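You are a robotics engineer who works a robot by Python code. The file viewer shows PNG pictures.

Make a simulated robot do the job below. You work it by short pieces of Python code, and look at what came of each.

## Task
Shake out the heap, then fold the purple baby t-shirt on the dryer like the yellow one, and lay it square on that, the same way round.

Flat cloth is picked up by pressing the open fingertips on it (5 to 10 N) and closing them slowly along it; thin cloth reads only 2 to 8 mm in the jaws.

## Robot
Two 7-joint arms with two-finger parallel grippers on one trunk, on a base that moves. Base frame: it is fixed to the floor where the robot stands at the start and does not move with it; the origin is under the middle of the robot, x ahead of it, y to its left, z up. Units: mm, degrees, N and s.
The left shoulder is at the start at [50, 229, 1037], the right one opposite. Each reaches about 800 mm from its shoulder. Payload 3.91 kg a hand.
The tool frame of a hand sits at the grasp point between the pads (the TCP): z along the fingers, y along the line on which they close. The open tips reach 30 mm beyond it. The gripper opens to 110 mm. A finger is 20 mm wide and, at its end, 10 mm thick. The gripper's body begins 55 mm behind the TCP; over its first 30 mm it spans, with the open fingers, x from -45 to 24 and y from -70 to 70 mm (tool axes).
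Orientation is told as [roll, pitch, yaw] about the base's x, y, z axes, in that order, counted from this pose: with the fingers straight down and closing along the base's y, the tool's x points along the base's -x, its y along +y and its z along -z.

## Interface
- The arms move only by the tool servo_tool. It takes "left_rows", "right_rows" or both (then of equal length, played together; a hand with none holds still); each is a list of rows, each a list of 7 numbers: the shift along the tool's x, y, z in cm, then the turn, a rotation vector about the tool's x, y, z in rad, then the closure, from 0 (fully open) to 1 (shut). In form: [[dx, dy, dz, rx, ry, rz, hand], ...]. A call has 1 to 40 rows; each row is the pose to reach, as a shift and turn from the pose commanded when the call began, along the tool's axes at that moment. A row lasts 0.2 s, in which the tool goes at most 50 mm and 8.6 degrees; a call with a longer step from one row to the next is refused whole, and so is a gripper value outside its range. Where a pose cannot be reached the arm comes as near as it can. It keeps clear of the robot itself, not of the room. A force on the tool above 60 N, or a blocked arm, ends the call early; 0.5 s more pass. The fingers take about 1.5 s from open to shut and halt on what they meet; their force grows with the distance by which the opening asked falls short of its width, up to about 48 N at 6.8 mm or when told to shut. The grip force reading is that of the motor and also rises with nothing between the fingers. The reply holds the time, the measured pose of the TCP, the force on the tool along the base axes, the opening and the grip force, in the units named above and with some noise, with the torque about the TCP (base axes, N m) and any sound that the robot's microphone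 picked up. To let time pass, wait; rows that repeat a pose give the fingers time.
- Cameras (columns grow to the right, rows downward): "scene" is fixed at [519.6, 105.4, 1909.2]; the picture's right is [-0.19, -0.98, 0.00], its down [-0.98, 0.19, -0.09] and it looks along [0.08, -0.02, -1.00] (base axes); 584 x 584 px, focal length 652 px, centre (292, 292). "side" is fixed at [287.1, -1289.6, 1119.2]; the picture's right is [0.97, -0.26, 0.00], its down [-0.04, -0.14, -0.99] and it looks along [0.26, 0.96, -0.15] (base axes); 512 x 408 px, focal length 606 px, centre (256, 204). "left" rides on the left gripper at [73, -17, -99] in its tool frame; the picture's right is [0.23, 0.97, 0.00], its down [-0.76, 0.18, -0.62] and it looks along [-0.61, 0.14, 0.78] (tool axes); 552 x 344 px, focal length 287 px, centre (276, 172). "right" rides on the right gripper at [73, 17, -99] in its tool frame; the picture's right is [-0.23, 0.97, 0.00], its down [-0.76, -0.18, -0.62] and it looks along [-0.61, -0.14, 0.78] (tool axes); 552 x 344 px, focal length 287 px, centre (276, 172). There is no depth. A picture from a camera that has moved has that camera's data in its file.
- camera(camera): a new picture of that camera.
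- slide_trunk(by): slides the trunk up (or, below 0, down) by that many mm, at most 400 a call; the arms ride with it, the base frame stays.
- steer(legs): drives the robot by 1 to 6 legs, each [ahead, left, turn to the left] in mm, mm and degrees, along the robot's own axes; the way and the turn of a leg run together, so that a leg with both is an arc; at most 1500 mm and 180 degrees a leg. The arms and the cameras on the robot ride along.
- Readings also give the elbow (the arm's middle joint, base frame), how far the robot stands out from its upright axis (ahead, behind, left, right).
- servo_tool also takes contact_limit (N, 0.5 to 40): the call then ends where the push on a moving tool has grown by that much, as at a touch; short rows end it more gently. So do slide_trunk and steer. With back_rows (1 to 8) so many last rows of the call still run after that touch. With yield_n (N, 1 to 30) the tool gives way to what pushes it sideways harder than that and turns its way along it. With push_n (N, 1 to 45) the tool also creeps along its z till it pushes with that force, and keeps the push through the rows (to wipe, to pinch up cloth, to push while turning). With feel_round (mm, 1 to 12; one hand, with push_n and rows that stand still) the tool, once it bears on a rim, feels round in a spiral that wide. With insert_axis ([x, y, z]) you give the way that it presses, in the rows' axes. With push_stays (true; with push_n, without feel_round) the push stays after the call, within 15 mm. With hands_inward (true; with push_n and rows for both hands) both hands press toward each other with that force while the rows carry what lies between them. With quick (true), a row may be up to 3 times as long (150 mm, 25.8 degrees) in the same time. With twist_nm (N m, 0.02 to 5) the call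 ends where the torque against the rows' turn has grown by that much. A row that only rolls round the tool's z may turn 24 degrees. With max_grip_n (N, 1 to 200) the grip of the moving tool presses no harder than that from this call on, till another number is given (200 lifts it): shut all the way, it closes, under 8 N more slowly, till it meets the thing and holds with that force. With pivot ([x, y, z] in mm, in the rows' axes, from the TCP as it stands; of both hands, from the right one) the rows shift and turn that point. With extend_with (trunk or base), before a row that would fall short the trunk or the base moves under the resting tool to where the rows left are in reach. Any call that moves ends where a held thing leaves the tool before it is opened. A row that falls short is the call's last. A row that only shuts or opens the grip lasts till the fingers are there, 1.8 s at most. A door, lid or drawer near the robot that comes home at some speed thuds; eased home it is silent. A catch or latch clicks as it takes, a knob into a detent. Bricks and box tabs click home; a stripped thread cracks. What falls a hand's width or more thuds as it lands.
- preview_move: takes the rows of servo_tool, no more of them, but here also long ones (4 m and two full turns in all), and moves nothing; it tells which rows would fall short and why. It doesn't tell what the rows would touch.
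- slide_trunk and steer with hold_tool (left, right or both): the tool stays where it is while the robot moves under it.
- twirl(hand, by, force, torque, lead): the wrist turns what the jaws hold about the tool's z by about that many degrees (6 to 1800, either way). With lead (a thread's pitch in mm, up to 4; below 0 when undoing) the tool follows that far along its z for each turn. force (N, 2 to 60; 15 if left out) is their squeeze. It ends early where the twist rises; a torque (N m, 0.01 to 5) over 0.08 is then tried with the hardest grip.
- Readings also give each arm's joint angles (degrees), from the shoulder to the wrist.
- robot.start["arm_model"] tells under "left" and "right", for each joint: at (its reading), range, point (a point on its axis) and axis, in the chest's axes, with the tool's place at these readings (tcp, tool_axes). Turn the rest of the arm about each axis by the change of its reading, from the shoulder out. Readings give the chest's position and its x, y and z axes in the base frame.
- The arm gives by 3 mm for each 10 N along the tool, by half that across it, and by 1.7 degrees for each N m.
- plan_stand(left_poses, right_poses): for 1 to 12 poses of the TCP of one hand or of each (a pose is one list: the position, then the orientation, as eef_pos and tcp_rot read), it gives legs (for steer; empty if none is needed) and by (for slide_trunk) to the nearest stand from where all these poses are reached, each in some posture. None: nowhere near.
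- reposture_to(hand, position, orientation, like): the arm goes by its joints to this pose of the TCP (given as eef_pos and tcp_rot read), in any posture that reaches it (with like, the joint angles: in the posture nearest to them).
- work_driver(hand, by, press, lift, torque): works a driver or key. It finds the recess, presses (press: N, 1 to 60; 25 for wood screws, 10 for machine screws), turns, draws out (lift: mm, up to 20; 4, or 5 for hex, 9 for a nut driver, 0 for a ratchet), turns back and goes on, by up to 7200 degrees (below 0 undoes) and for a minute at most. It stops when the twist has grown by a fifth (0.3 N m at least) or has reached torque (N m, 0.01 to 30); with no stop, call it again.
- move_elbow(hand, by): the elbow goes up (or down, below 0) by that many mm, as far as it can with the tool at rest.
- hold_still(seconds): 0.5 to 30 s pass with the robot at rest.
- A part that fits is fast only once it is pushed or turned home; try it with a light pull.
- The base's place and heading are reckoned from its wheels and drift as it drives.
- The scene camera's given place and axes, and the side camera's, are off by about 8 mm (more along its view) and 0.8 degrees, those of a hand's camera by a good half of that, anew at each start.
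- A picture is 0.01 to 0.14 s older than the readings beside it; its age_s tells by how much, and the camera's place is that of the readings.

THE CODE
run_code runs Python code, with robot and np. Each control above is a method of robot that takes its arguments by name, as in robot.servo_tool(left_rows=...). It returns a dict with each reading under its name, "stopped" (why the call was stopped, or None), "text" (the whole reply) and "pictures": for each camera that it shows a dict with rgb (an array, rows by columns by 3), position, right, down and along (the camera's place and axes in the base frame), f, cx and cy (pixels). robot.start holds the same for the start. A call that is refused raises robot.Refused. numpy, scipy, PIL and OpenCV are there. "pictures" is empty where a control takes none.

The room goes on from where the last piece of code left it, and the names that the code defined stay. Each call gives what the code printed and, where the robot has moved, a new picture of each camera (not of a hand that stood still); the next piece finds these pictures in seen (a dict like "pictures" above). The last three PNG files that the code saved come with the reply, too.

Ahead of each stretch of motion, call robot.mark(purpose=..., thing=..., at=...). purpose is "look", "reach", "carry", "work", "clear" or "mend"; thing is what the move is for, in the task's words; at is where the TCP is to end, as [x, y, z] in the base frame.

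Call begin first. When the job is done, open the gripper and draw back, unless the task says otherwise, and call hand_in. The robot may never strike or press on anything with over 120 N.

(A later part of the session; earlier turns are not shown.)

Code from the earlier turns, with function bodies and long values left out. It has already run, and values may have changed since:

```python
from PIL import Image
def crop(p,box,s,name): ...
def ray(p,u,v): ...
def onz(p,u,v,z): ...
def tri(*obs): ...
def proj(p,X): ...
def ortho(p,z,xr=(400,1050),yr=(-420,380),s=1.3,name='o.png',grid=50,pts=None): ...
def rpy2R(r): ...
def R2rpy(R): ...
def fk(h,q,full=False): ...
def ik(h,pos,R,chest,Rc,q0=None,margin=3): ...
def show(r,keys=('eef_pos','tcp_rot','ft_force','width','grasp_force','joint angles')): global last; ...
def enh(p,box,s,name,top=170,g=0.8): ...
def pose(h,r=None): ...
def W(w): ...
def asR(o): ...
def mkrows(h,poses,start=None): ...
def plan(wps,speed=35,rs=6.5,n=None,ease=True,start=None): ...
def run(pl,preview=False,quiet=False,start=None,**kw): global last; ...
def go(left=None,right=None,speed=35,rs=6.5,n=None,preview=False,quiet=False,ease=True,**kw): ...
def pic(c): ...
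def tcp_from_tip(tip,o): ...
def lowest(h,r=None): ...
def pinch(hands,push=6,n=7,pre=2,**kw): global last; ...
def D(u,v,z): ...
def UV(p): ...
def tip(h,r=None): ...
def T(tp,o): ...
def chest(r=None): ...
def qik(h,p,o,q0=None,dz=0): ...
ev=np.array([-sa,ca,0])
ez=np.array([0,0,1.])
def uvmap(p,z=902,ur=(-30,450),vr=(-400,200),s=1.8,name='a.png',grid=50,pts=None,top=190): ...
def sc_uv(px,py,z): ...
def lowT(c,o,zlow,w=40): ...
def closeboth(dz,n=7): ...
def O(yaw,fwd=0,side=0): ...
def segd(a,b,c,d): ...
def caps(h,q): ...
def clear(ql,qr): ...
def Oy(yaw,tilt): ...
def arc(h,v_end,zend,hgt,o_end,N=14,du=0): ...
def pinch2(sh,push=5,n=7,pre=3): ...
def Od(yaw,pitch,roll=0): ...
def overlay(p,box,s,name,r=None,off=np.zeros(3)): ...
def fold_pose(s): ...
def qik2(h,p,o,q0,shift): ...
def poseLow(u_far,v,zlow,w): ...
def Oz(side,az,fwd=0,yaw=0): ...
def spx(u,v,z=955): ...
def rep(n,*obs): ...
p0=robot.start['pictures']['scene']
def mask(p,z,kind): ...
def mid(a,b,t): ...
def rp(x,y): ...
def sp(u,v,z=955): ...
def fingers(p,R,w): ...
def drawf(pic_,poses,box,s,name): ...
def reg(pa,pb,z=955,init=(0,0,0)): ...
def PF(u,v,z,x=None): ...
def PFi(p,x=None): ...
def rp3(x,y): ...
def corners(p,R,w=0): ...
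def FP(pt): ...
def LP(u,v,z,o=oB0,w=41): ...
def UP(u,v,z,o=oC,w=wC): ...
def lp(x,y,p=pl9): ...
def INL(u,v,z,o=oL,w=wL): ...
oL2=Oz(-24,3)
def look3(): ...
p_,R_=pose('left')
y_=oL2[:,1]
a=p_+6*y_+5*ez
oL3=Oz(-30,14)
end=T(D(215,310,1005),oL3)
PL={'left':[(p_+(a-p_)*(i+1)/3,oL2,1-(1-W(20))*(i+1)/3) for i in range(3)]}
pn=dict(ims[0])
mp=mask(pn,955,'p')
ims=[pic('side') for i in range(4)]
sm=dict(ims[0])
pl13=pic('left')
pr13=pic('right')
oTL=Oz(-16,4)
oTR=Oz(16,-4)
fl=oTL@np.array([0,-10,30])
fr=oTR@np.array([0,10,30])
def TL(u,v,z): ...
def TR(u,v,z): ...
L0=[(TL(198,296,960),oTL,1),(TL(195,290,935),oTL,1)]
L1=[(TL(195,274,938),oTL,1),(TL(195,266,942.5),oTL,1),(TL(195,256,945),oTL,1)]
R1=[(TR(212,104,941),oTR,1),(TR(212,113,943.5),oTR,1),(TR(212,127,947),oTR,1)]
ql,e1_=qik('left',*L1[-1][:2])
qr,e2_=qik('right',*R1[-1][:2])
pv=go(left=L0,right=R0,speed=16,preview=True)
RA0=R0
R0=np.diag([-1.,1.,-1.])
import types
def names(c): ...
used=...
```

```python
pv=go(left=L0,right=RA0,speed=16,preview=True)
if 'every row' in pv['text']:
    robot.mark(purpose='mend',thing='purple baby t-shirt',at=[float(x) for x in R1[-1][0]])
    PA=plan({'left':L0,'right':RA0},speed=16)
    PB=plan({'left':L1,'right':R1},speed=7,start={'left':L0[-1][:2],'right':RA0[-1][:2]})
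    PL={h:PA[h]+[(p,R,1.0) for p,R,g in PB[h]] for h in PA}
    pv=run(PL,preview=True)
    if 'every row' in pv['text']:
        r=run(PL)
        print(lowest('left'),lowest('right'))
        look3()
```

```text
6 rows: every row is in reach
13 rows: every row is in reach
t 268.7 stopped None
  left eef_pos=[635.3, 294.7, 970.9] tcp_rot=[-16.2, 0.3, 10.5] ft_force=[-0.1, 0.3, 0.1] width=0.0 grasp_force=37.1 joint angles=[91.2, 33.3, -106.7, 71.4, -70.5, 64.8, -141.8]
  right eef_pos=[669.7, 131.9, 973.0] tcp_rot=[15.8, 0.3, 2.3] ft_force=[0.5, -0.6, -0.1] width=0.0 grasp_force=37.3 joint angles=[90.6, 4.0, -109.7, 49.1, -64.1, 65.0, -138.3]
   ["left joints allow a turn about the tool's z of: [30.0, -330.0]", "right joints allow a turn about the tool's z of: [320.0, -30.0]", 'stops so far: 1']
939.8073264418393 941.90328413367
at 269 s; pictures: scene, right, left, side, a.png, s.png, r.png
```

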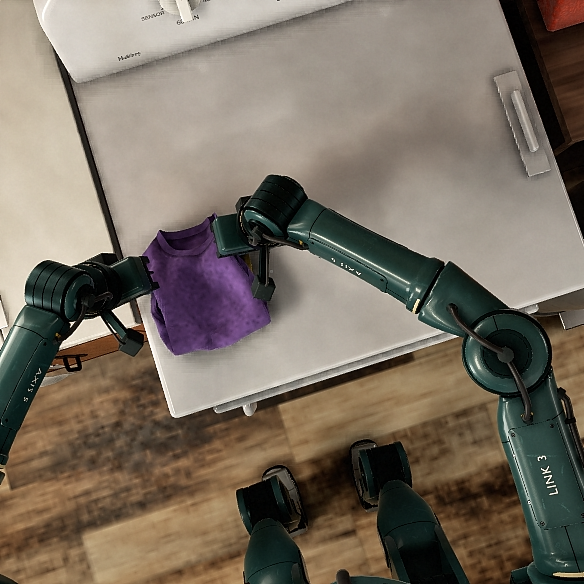

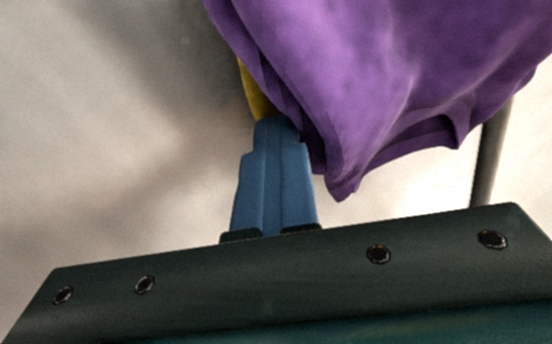

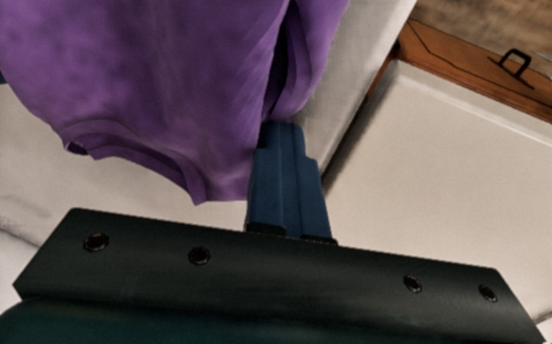

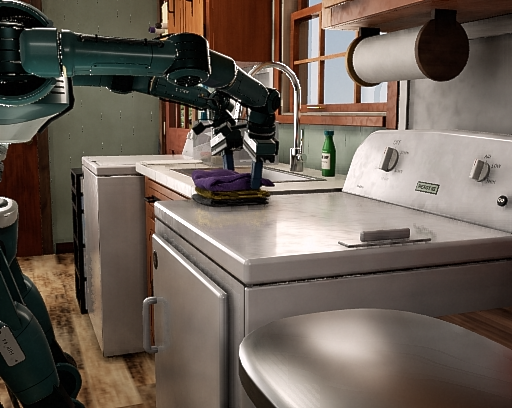

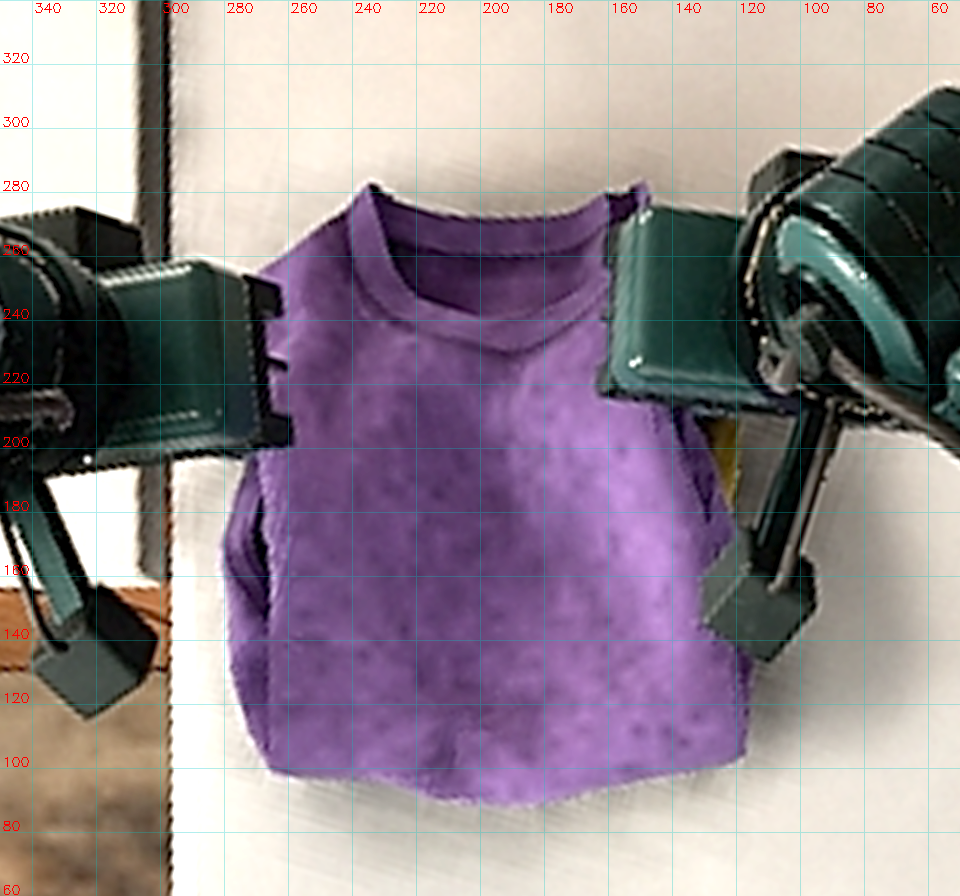

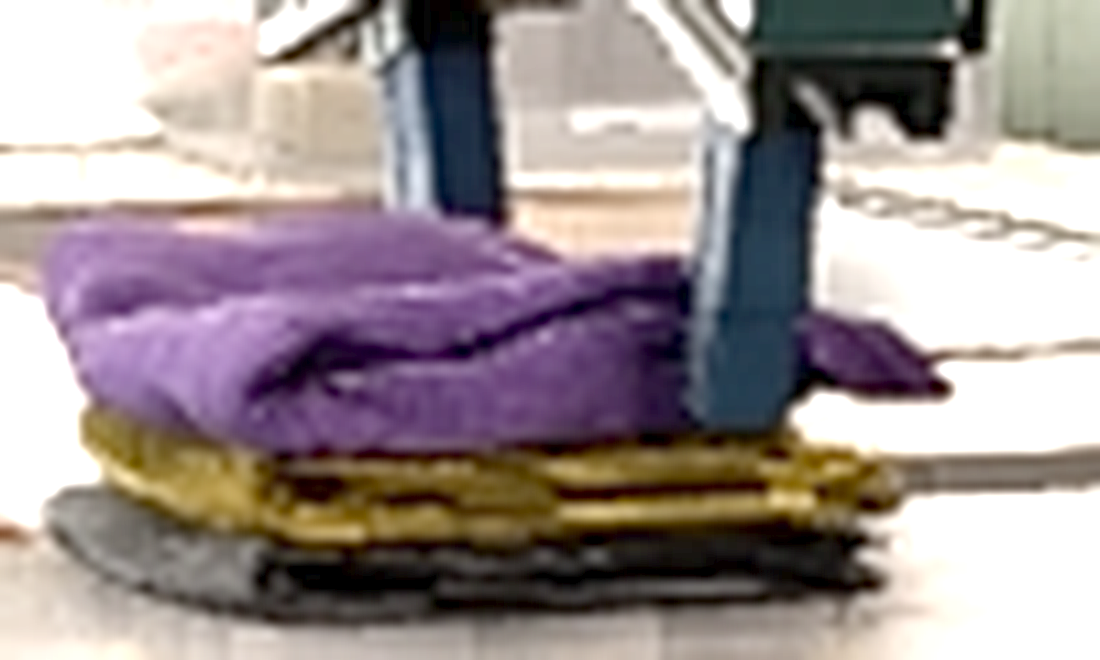

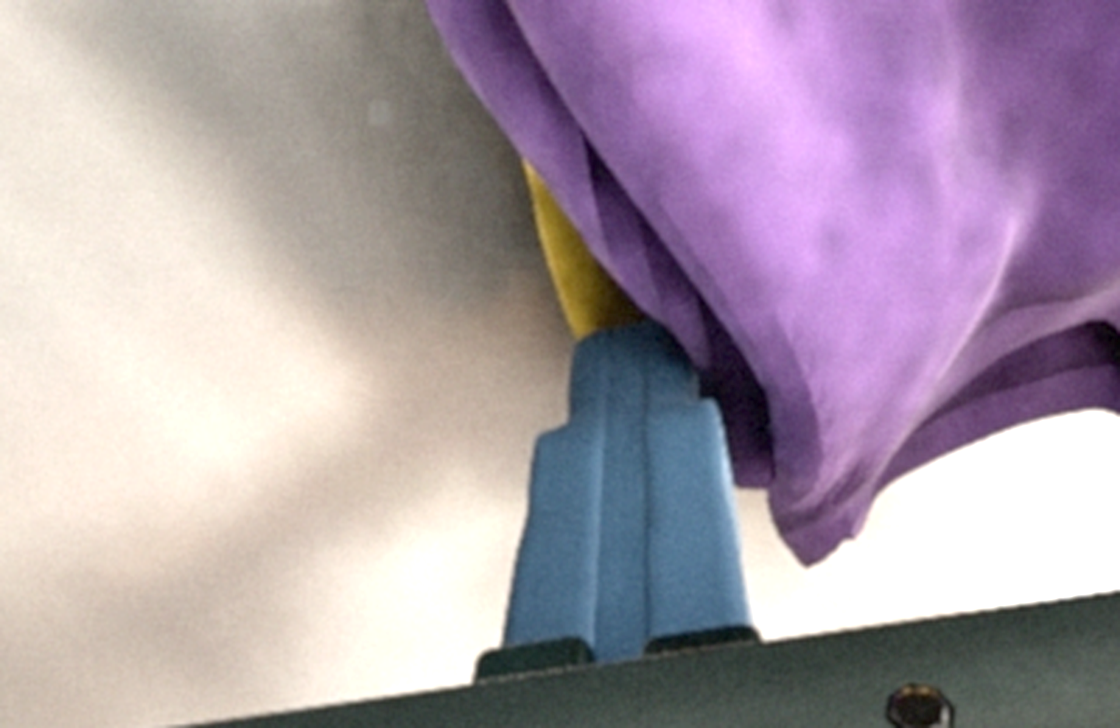

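```python
oUL=Oz(-22,10);oUR=Oz(22,-10)
L=[(TL(195,284,950),oTL,1),(T(D(185,325,1000),oUL),oUL,W(25))]
Rr=[(TR(212,100,952),oTR,1),(T(D(198,58,1000),oUR),oUR,W(25))]
robot.mark(purpose='clear',thing='purple baby t-shirt',at=[float(x) for x in Rr[-1][0]])
r=go(left=L,right=Rr,speed=14)
def final():
    global pn,mp
    ims=[pic('scene') for i in range(4)]
    pn=dict(ims[0]);pn['rgb']=np.mean([q['rgb'].astype(float) for q in ims],0).astype('u1')
    A=uvmap(p0,ur=(70,320),vr=(90,310),s=3,z=930,grid=20,name=None)
    B=uvmap(pn,ur=(70,320),vr=(90,310),s=3,z=955,grid=20,name=None)
    Image.fromarray(np.hstack([A,B])).save('a.png')
    mp=mask(pn,955,'p')
    ims=[pic('side') for i in range(4)]
    sm=dict(ims[0]);sm['rgb']=np.mean([q['rgb'].astype(float) for q in ims],0).astype('u1')
    enh(sm,(188,150,288,210),11,'s.png',top=150,g=0.7)
    Image.fromarray(np.vstack([pic('left')['rgb'][:200],pic('right')['rgb'][:200]])).resize((1104,800),Image.BICUBIC).save('l.png')
final()
```

```text
t 271.4 stopped None
  left eef_pos=[617.8, 352.5, 1024.1] tcp_rot=[-21.8, -0.1, 16.3] ft_force=[0.0, -0.1, 0.0] width=25.6 grasp_force=0.0 joint angles=[94.4, 46.2, -102.8, 78.9, -68.1, 66.7, -141.4]
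  right eef_pos=[662.6, 71.8, 1023.8] tcp_rot=[22.0, 0.2, -3.4] ft_force=[0.4, -0.4, 0.4] width=25.6 grasp_force=0.1 joint angles=[97.1, 20.5, -109.0, 68.3, -62.4, 60.3, -131.8]
   ["left joints allow a turn about the tool's z of: [30.0, -330.0]", "right joints allow a turn about the tool's z of: [320.0, -40.0]", 'stops so far: 1']
p area 28121.25 centroid 181.5 198.2 u [ 89.   98.  269.5 282.5] v [114.5 120.  276.  285. ] rect ((185.50540161132812, 200.0054931640625), (193.26666259765625, 170.29624938964844), 0.415179580450058)
at 271 s; pictures: scene, right, left, side, a.png, s.png, l.png
```

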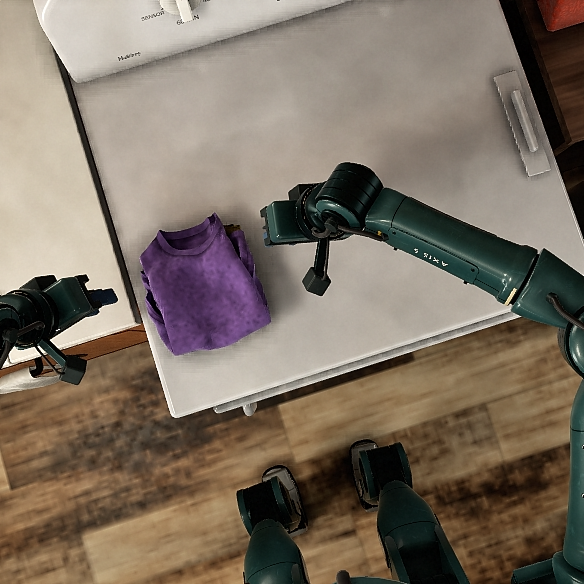

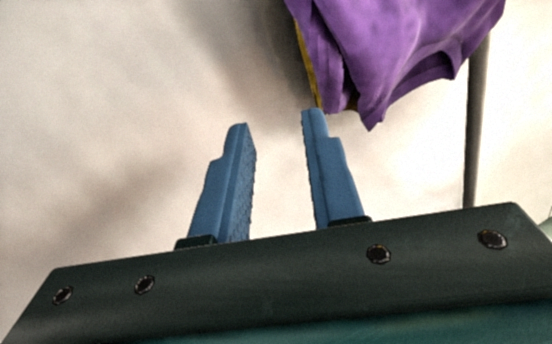

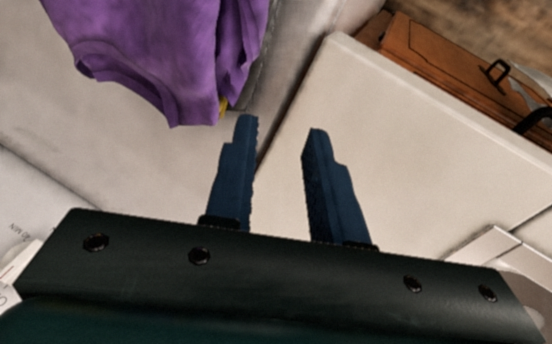

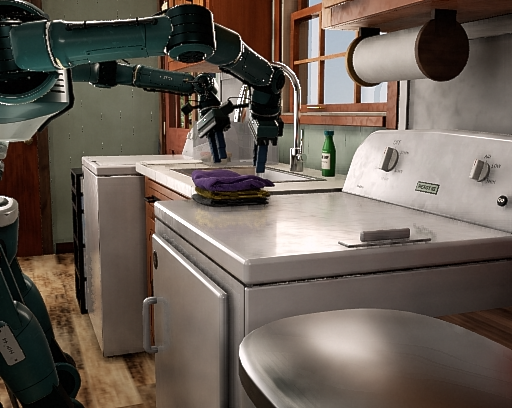

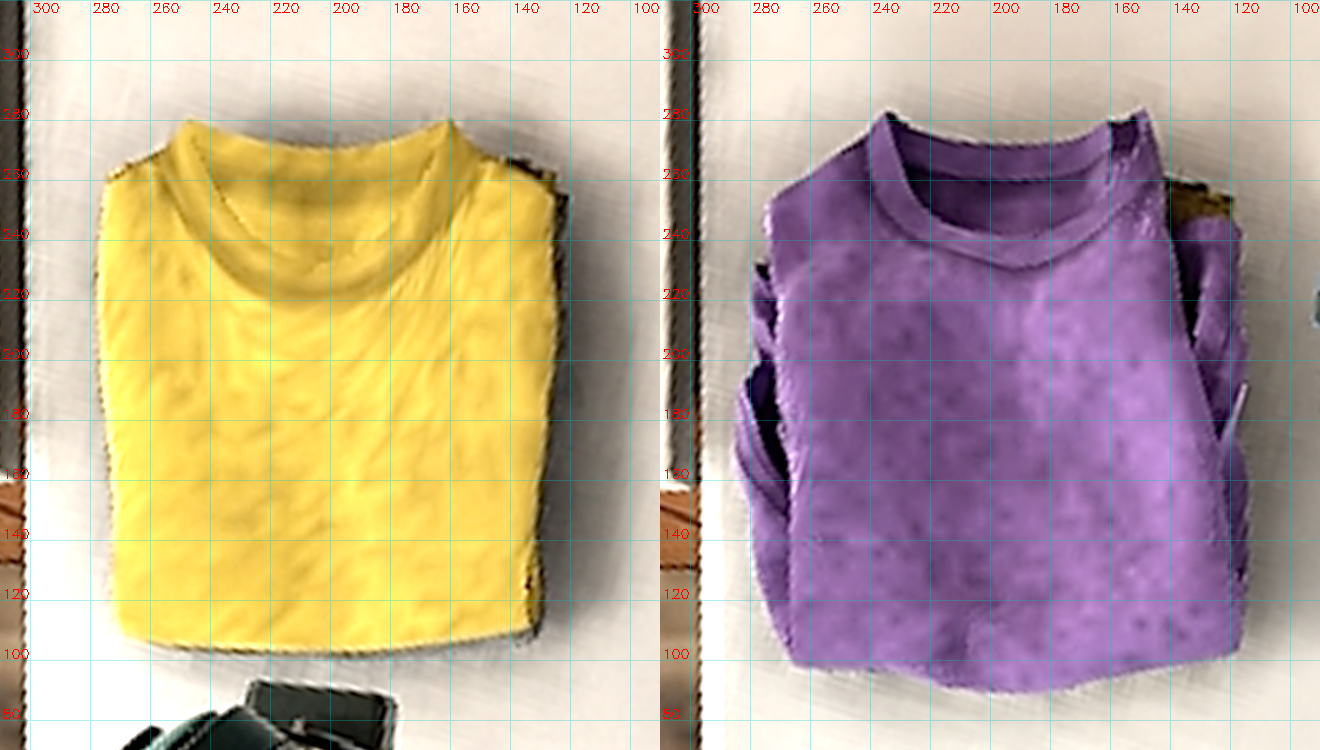

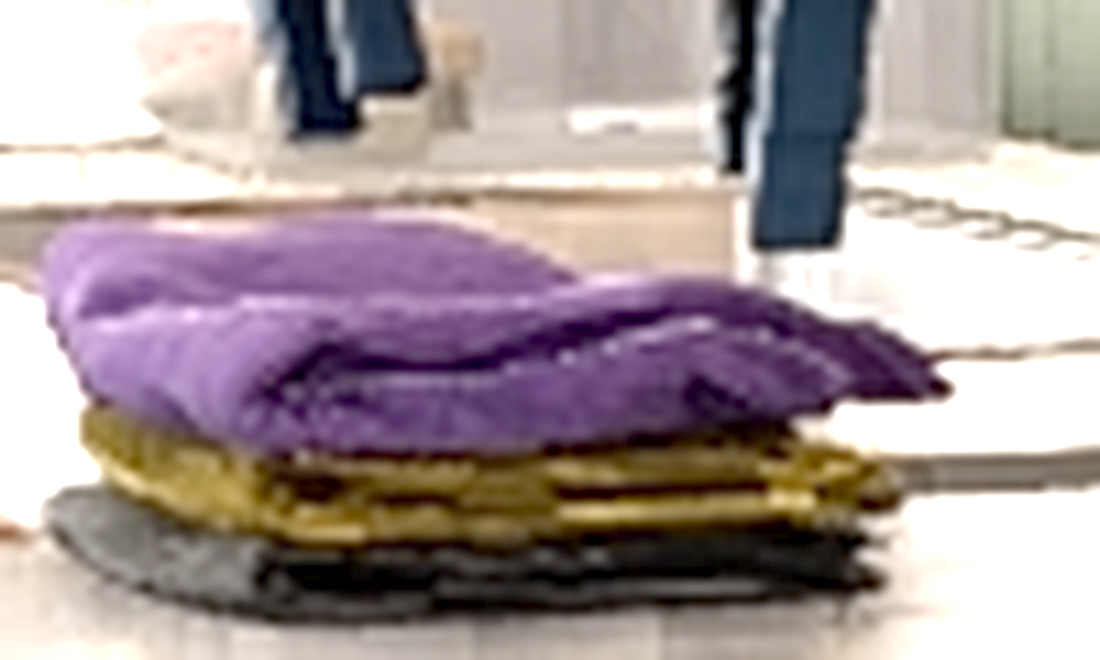

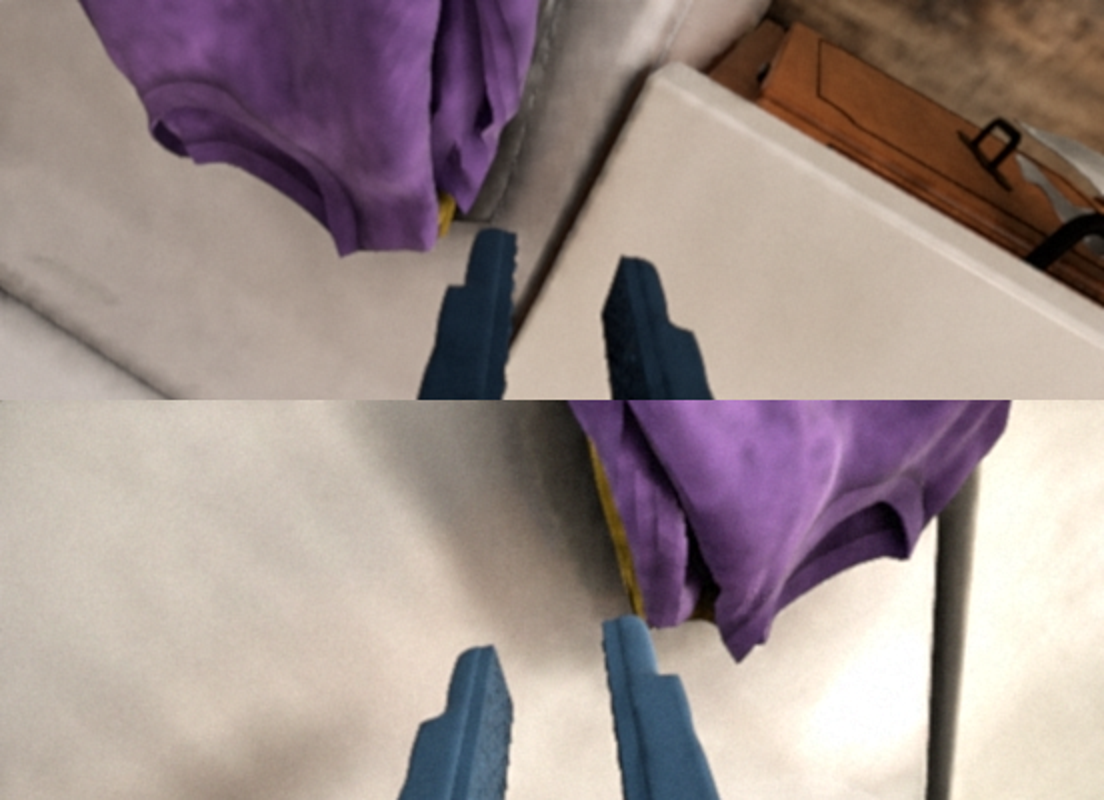

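```python
PA=plan({'left':[(TL(163,298,958),oTL,1),(TL(160,289,938),oTL,1)]},speed=16)['left']
PB=plan({'left':[(TL(160,275,940),oTL,1),(TL(160,266,943.5),oTL,1),(TL(160,256,946),oTL,1)]},speed=7,start={'left':(TL(160,289,938),oTL)})['left']
PC=plan({'left':[(TL(160,284,950),oTL,1),(T(D(150,325,1000),oUL),oUL,1)]},speed=14,start={'left':(TL(160,256,946),oTL)})['left']
PLl=PA+[(p,R,1.0) for p,R,g in PB]+[(p,R,1.0 if i<3 else 1-(1-W(40))*(i-2)/(len(PC)-3)) for i,(p,R,g) in enumerate(PC)]
oFR=O(-10,15,15)
endR=T(D(95,-10,1075),oFR)
PRr=plan({'right':[(endR,oFR,0.0)]},n=10)['right']
PRr=PRr+[PRr[-1]]*(len(PLl)-len(PRr))
PL={'left':PLl,'right':PRr}
pv=run(PL,preview=True)
if 'every row' in pv['text']:
    robot.mark(purpose='mend',thing='purple baby t-shirt',at=[float(x) for x in TL(160,256,946)])
    r=run(PL)
    final()
```

```text
20 rows: every row is in reach
t 276.1 stopped None
  left eef_pos=[582.1, 349.4, 1022.6] tcp_rot=[-21.8, -0.1, 16.5] ft_force=[0.0, 0.0, -0.1] width=40.2 grasp_force=0.0 joint angles=[97.8, 51.6, -106.3, 89.6, -69.2, 64.1, -136.5]
  right eef_pos=[562.8, -6.8, 1097.4] tcp_rot=[17.4, -12.2, -3.4] ft_force=[0.3, -0.2, 0.4] width=109.6 grasp_force=0.0 joint angles=[118.9, 42.0, -116.9, 110.6, -78.1, 56.5, -109.6]
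   ["left joints allow a turn about the tool's z of: [30.0, -320.0]", "right joints allow a turn about the tool's z of: [290.0, -60.0]", 'stops so far: 1']
p area 27872.5 centroid 181.8 197.4 u [ 88.5  97.5 270.  282.5] v [114.5 120.  274.  283. ] rect ((185.3394775390625, 198.8297119140625), (193.84033203125, 167.94398498535156), 0.421284943819046)
at 276 s; pictures: scene, right, left, side, a.png, s.png, l.png
```

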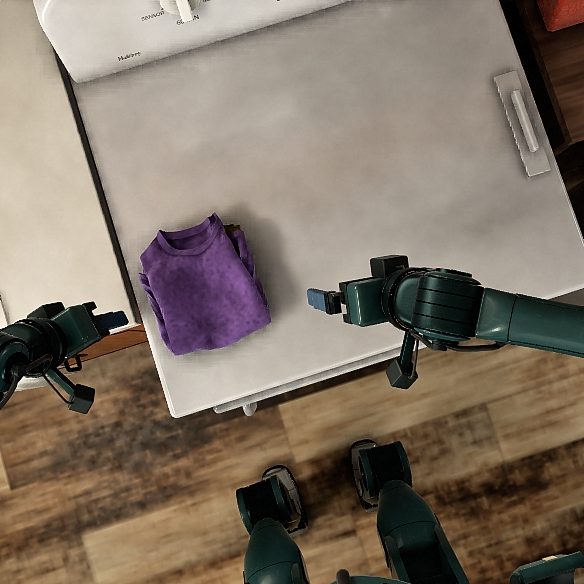

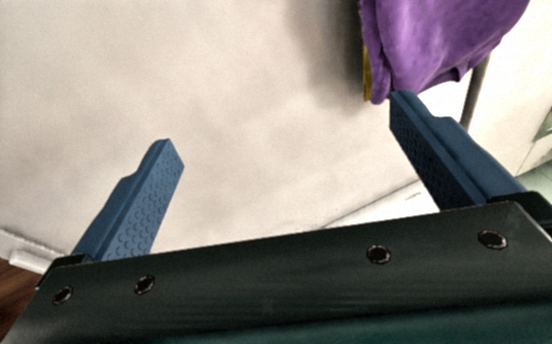

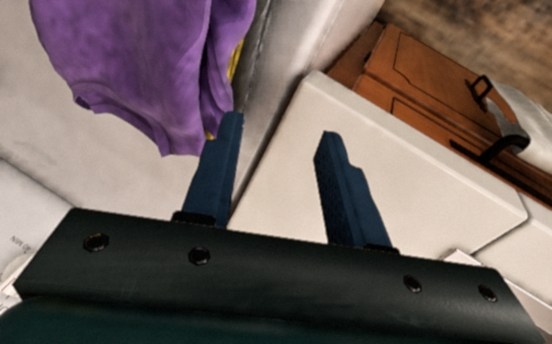

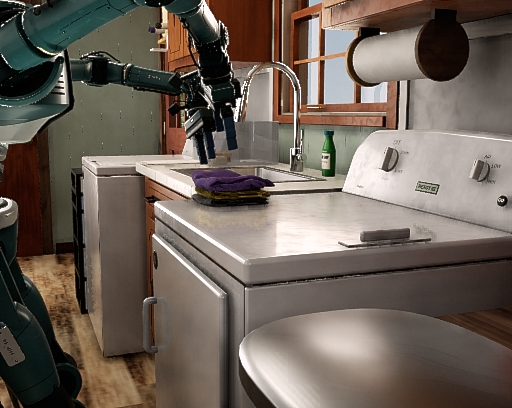

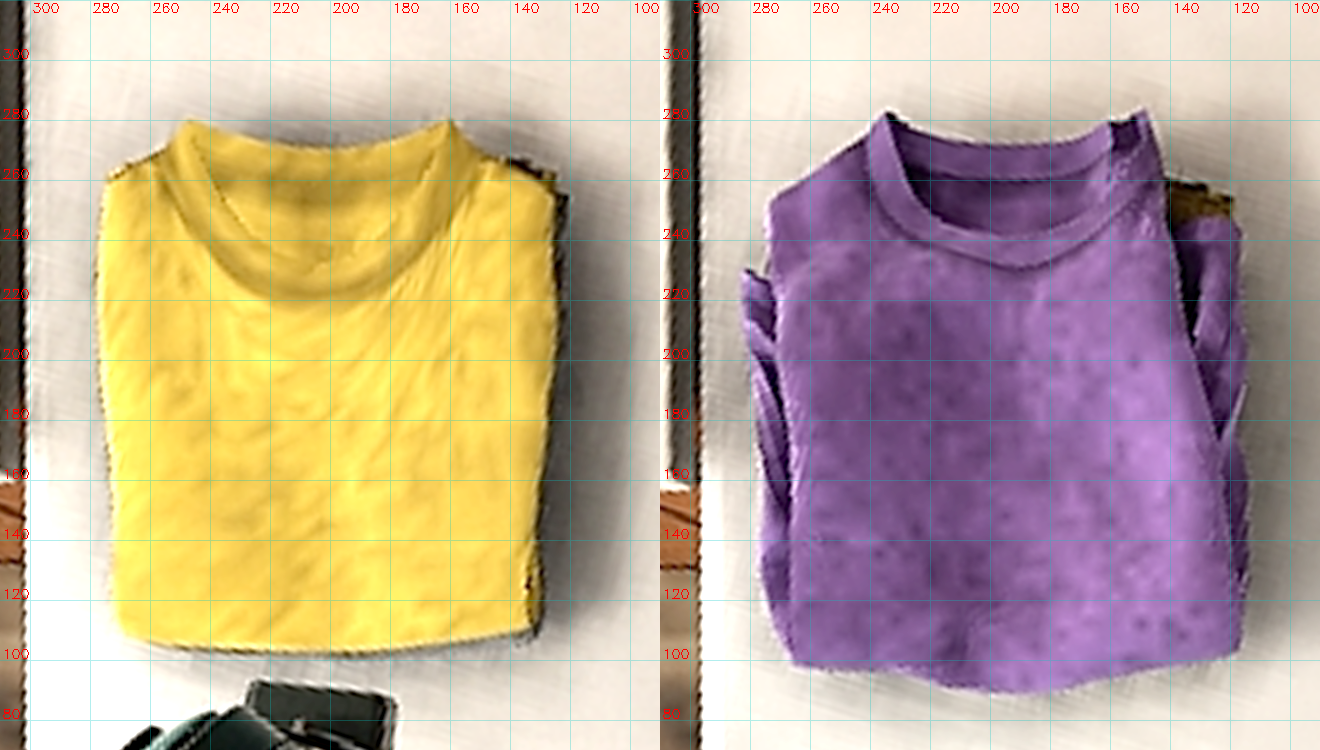

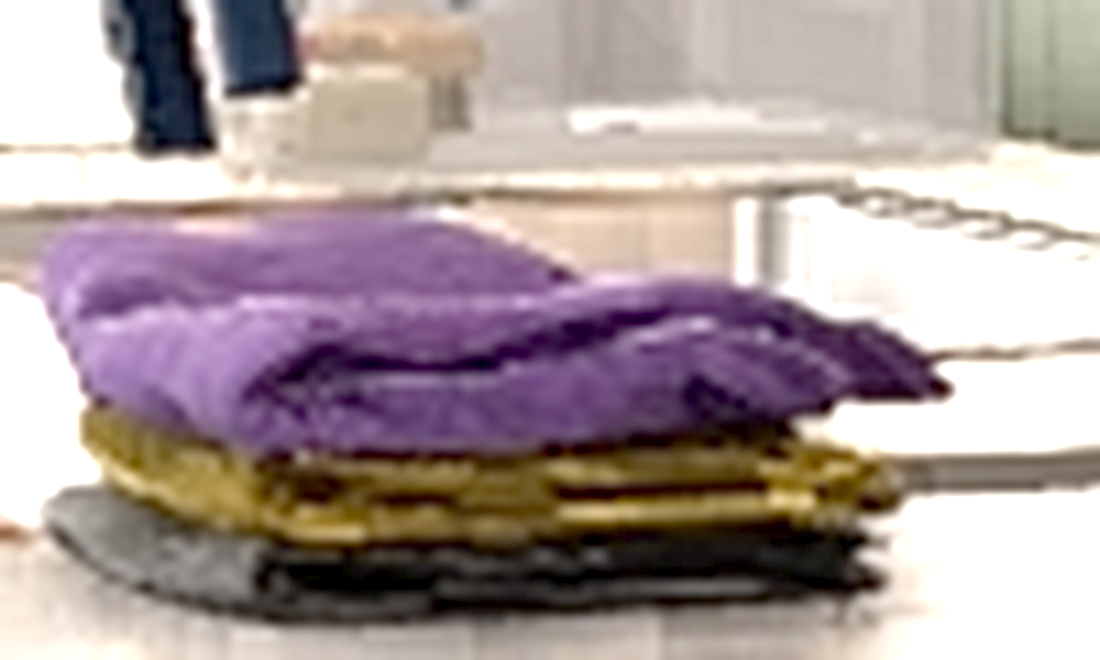

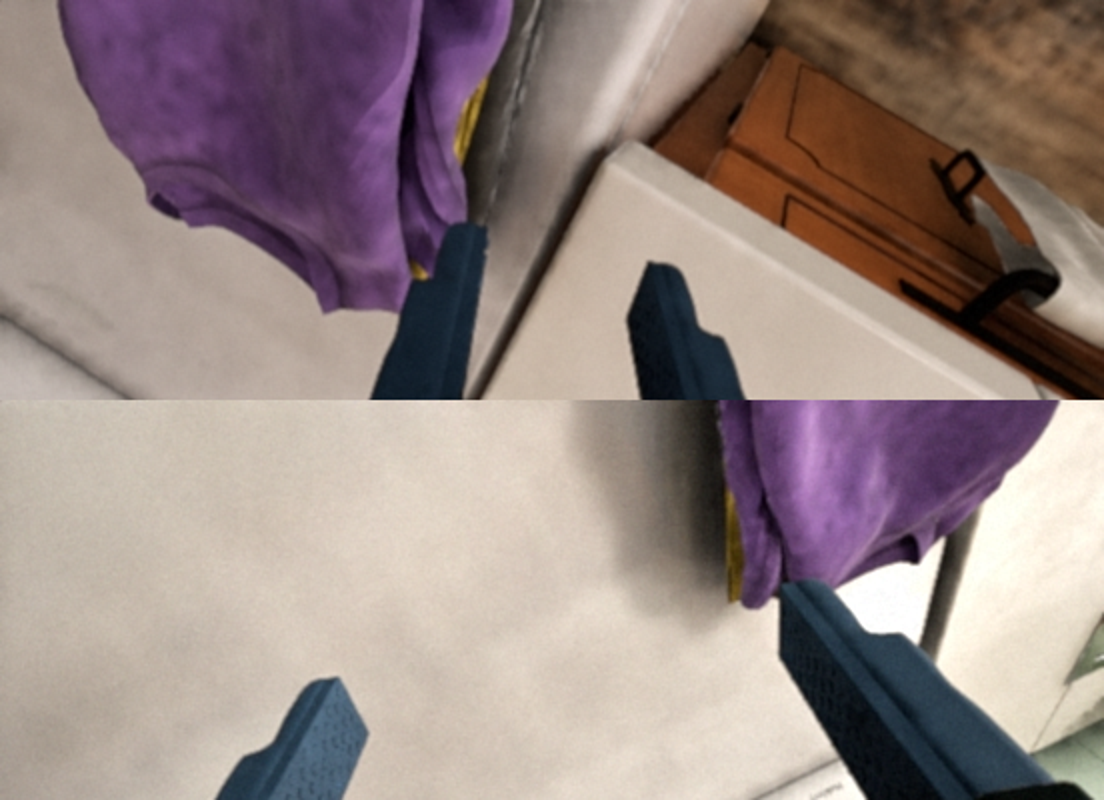

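```python
oFL=O(10,15,-15)
endL=T(D(70,390,1080),oFL)
pv=go(left=[(endL,oFL,0.0)],speed=30,preview=True)
if 'every row' in pv['text']:
    robot.mark(purpose='clear',thing='purple baby t-shirt',at=[float(x) for x in endL])
    r=go(left=[(endL,oFL,0.0)],speed=30)
    final()
    Image.fromarray(np.hstack([p0['rgb'],pn['rgb']])).save('l.png')
```

```text
6 rows: every row is in reach
t 277.7 stopped None
  left eef_pos=[491.9, 401.6, 1103.0] tcp_rot=[-17.7, -12.1, 16.6] ft_force=[-0.1, 0.2, -0.2] width=110.0 grasp_force=0.0 joint angles=[110.7, 74.3, -103.4, 116.4, -80.9, 72.1, -128.7]
  right eef_pos=[562.8, -6.9, 1097.4] tcp_rot=[17.4, -12.2, -3.5] ft_force=[0.2, -0.3, 0.1] width=109.6 grasp_force=0.0 joint angles=[118.9, 42.0, -116.9, 110.6, -78.1, 56.5, -109.6]
   ["left joints allow a turn about the tool's z of: [40.0, -300.0]", 'stops so far: 1']
p area 27872.5 centroid 181.9 197.4 u [ 89.   97.5 270.  282.5] v [114.5 120.  274.  283. ] rect ((185.56365966796875, 198.83616638183594), (193.3843536376953, 167.96714782714844), 0.40924862027168274)
at 278 s; pictures: scene, left, side, a.png, s.png, l.png
```

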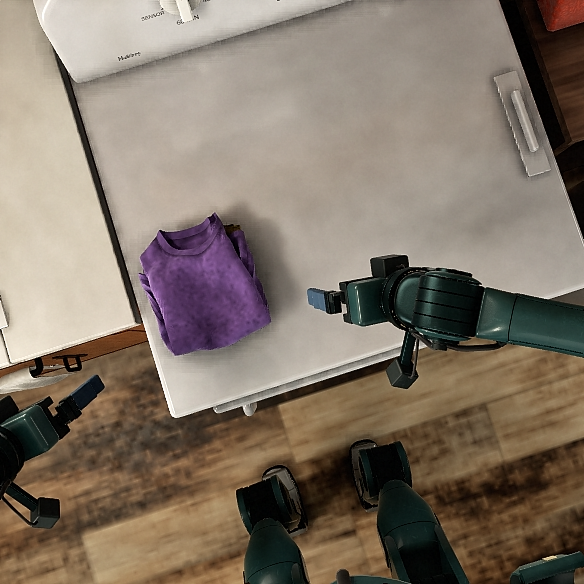

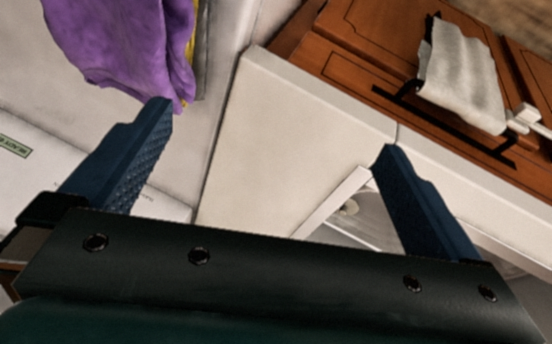

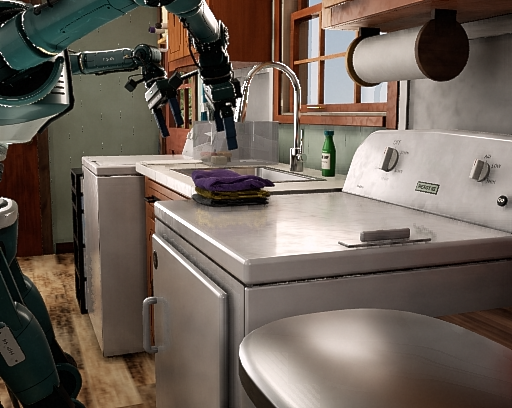

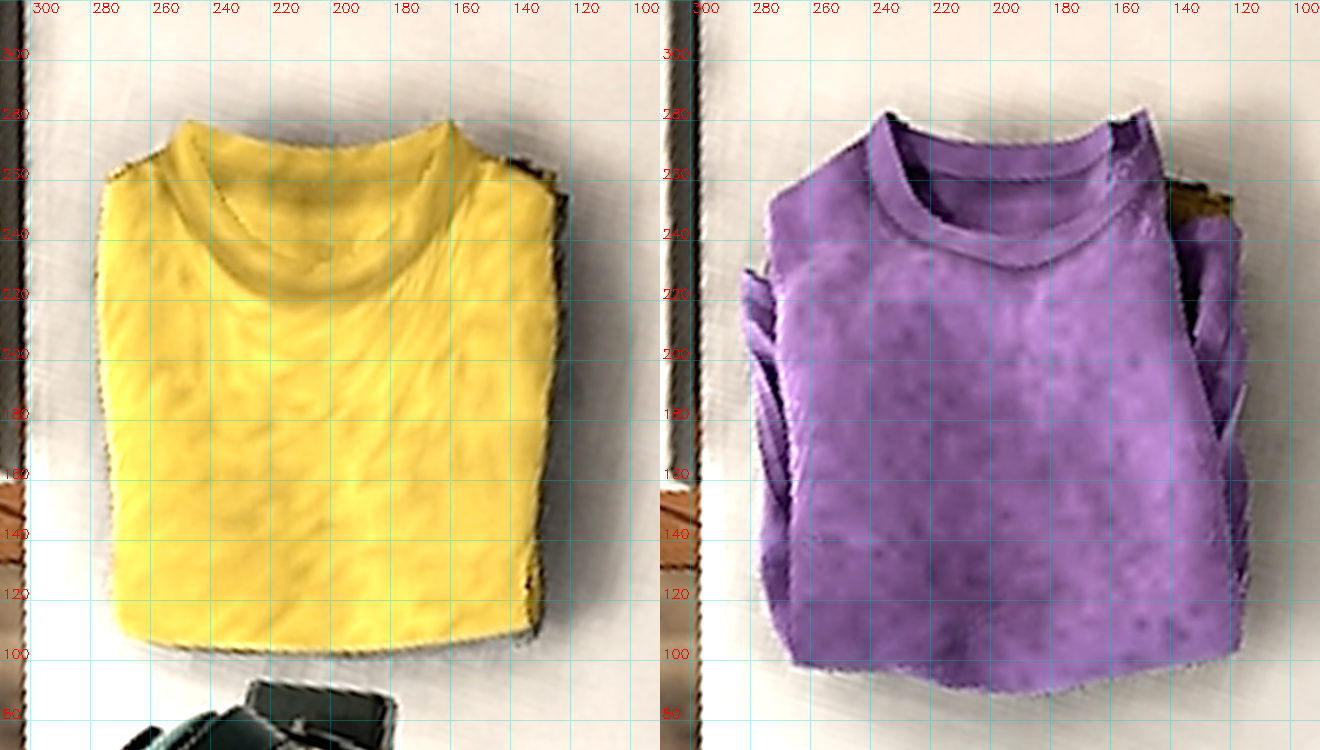

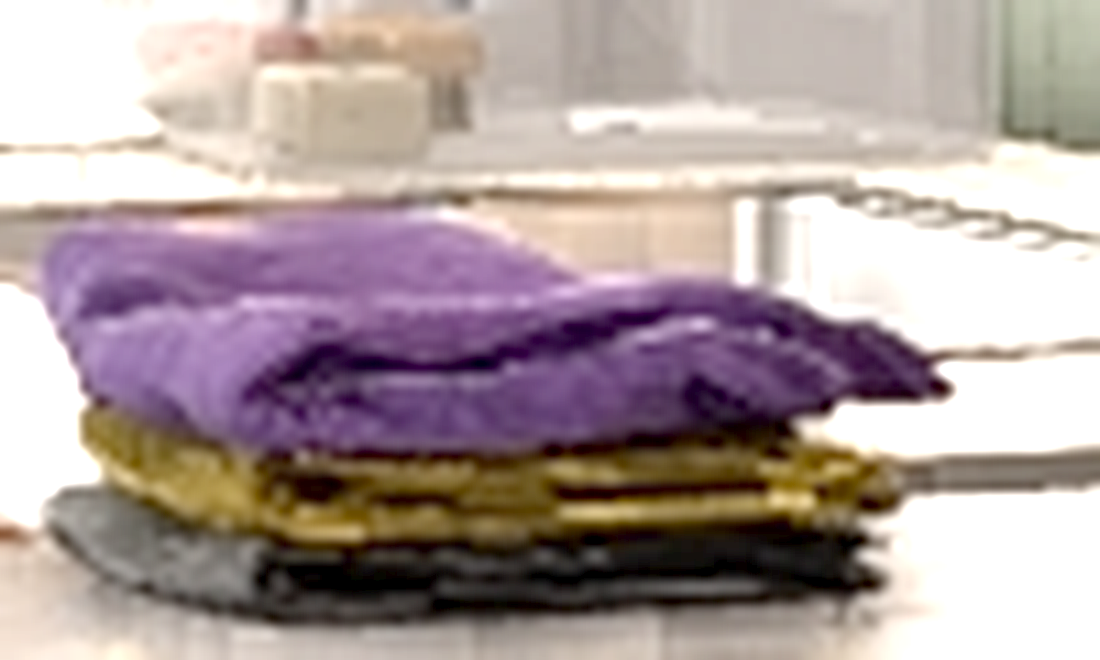

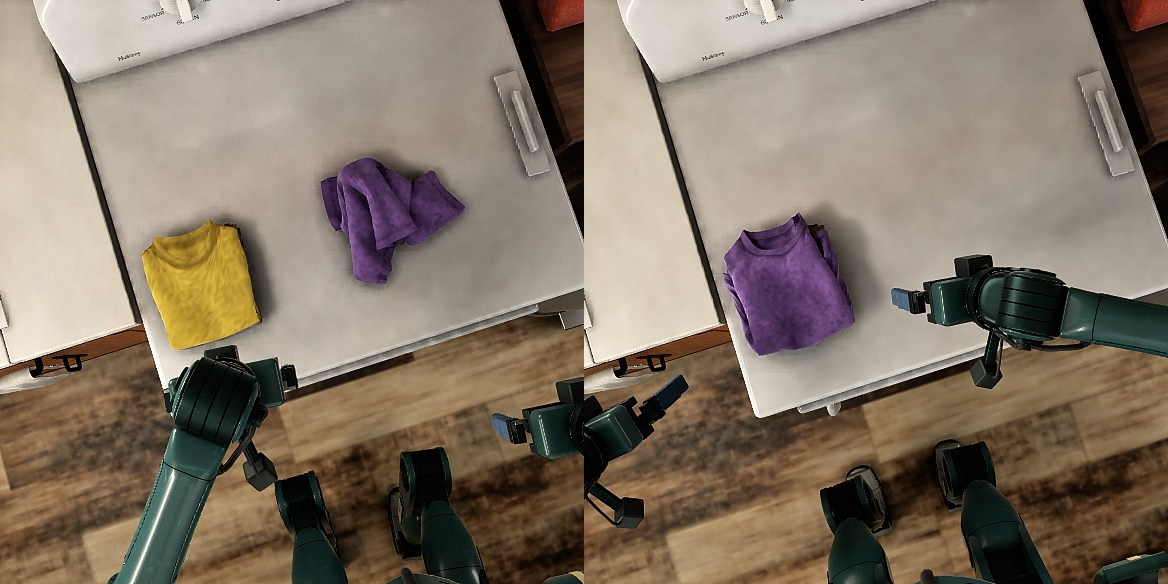

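Request:
hand_in()

```text
Handed in.
```

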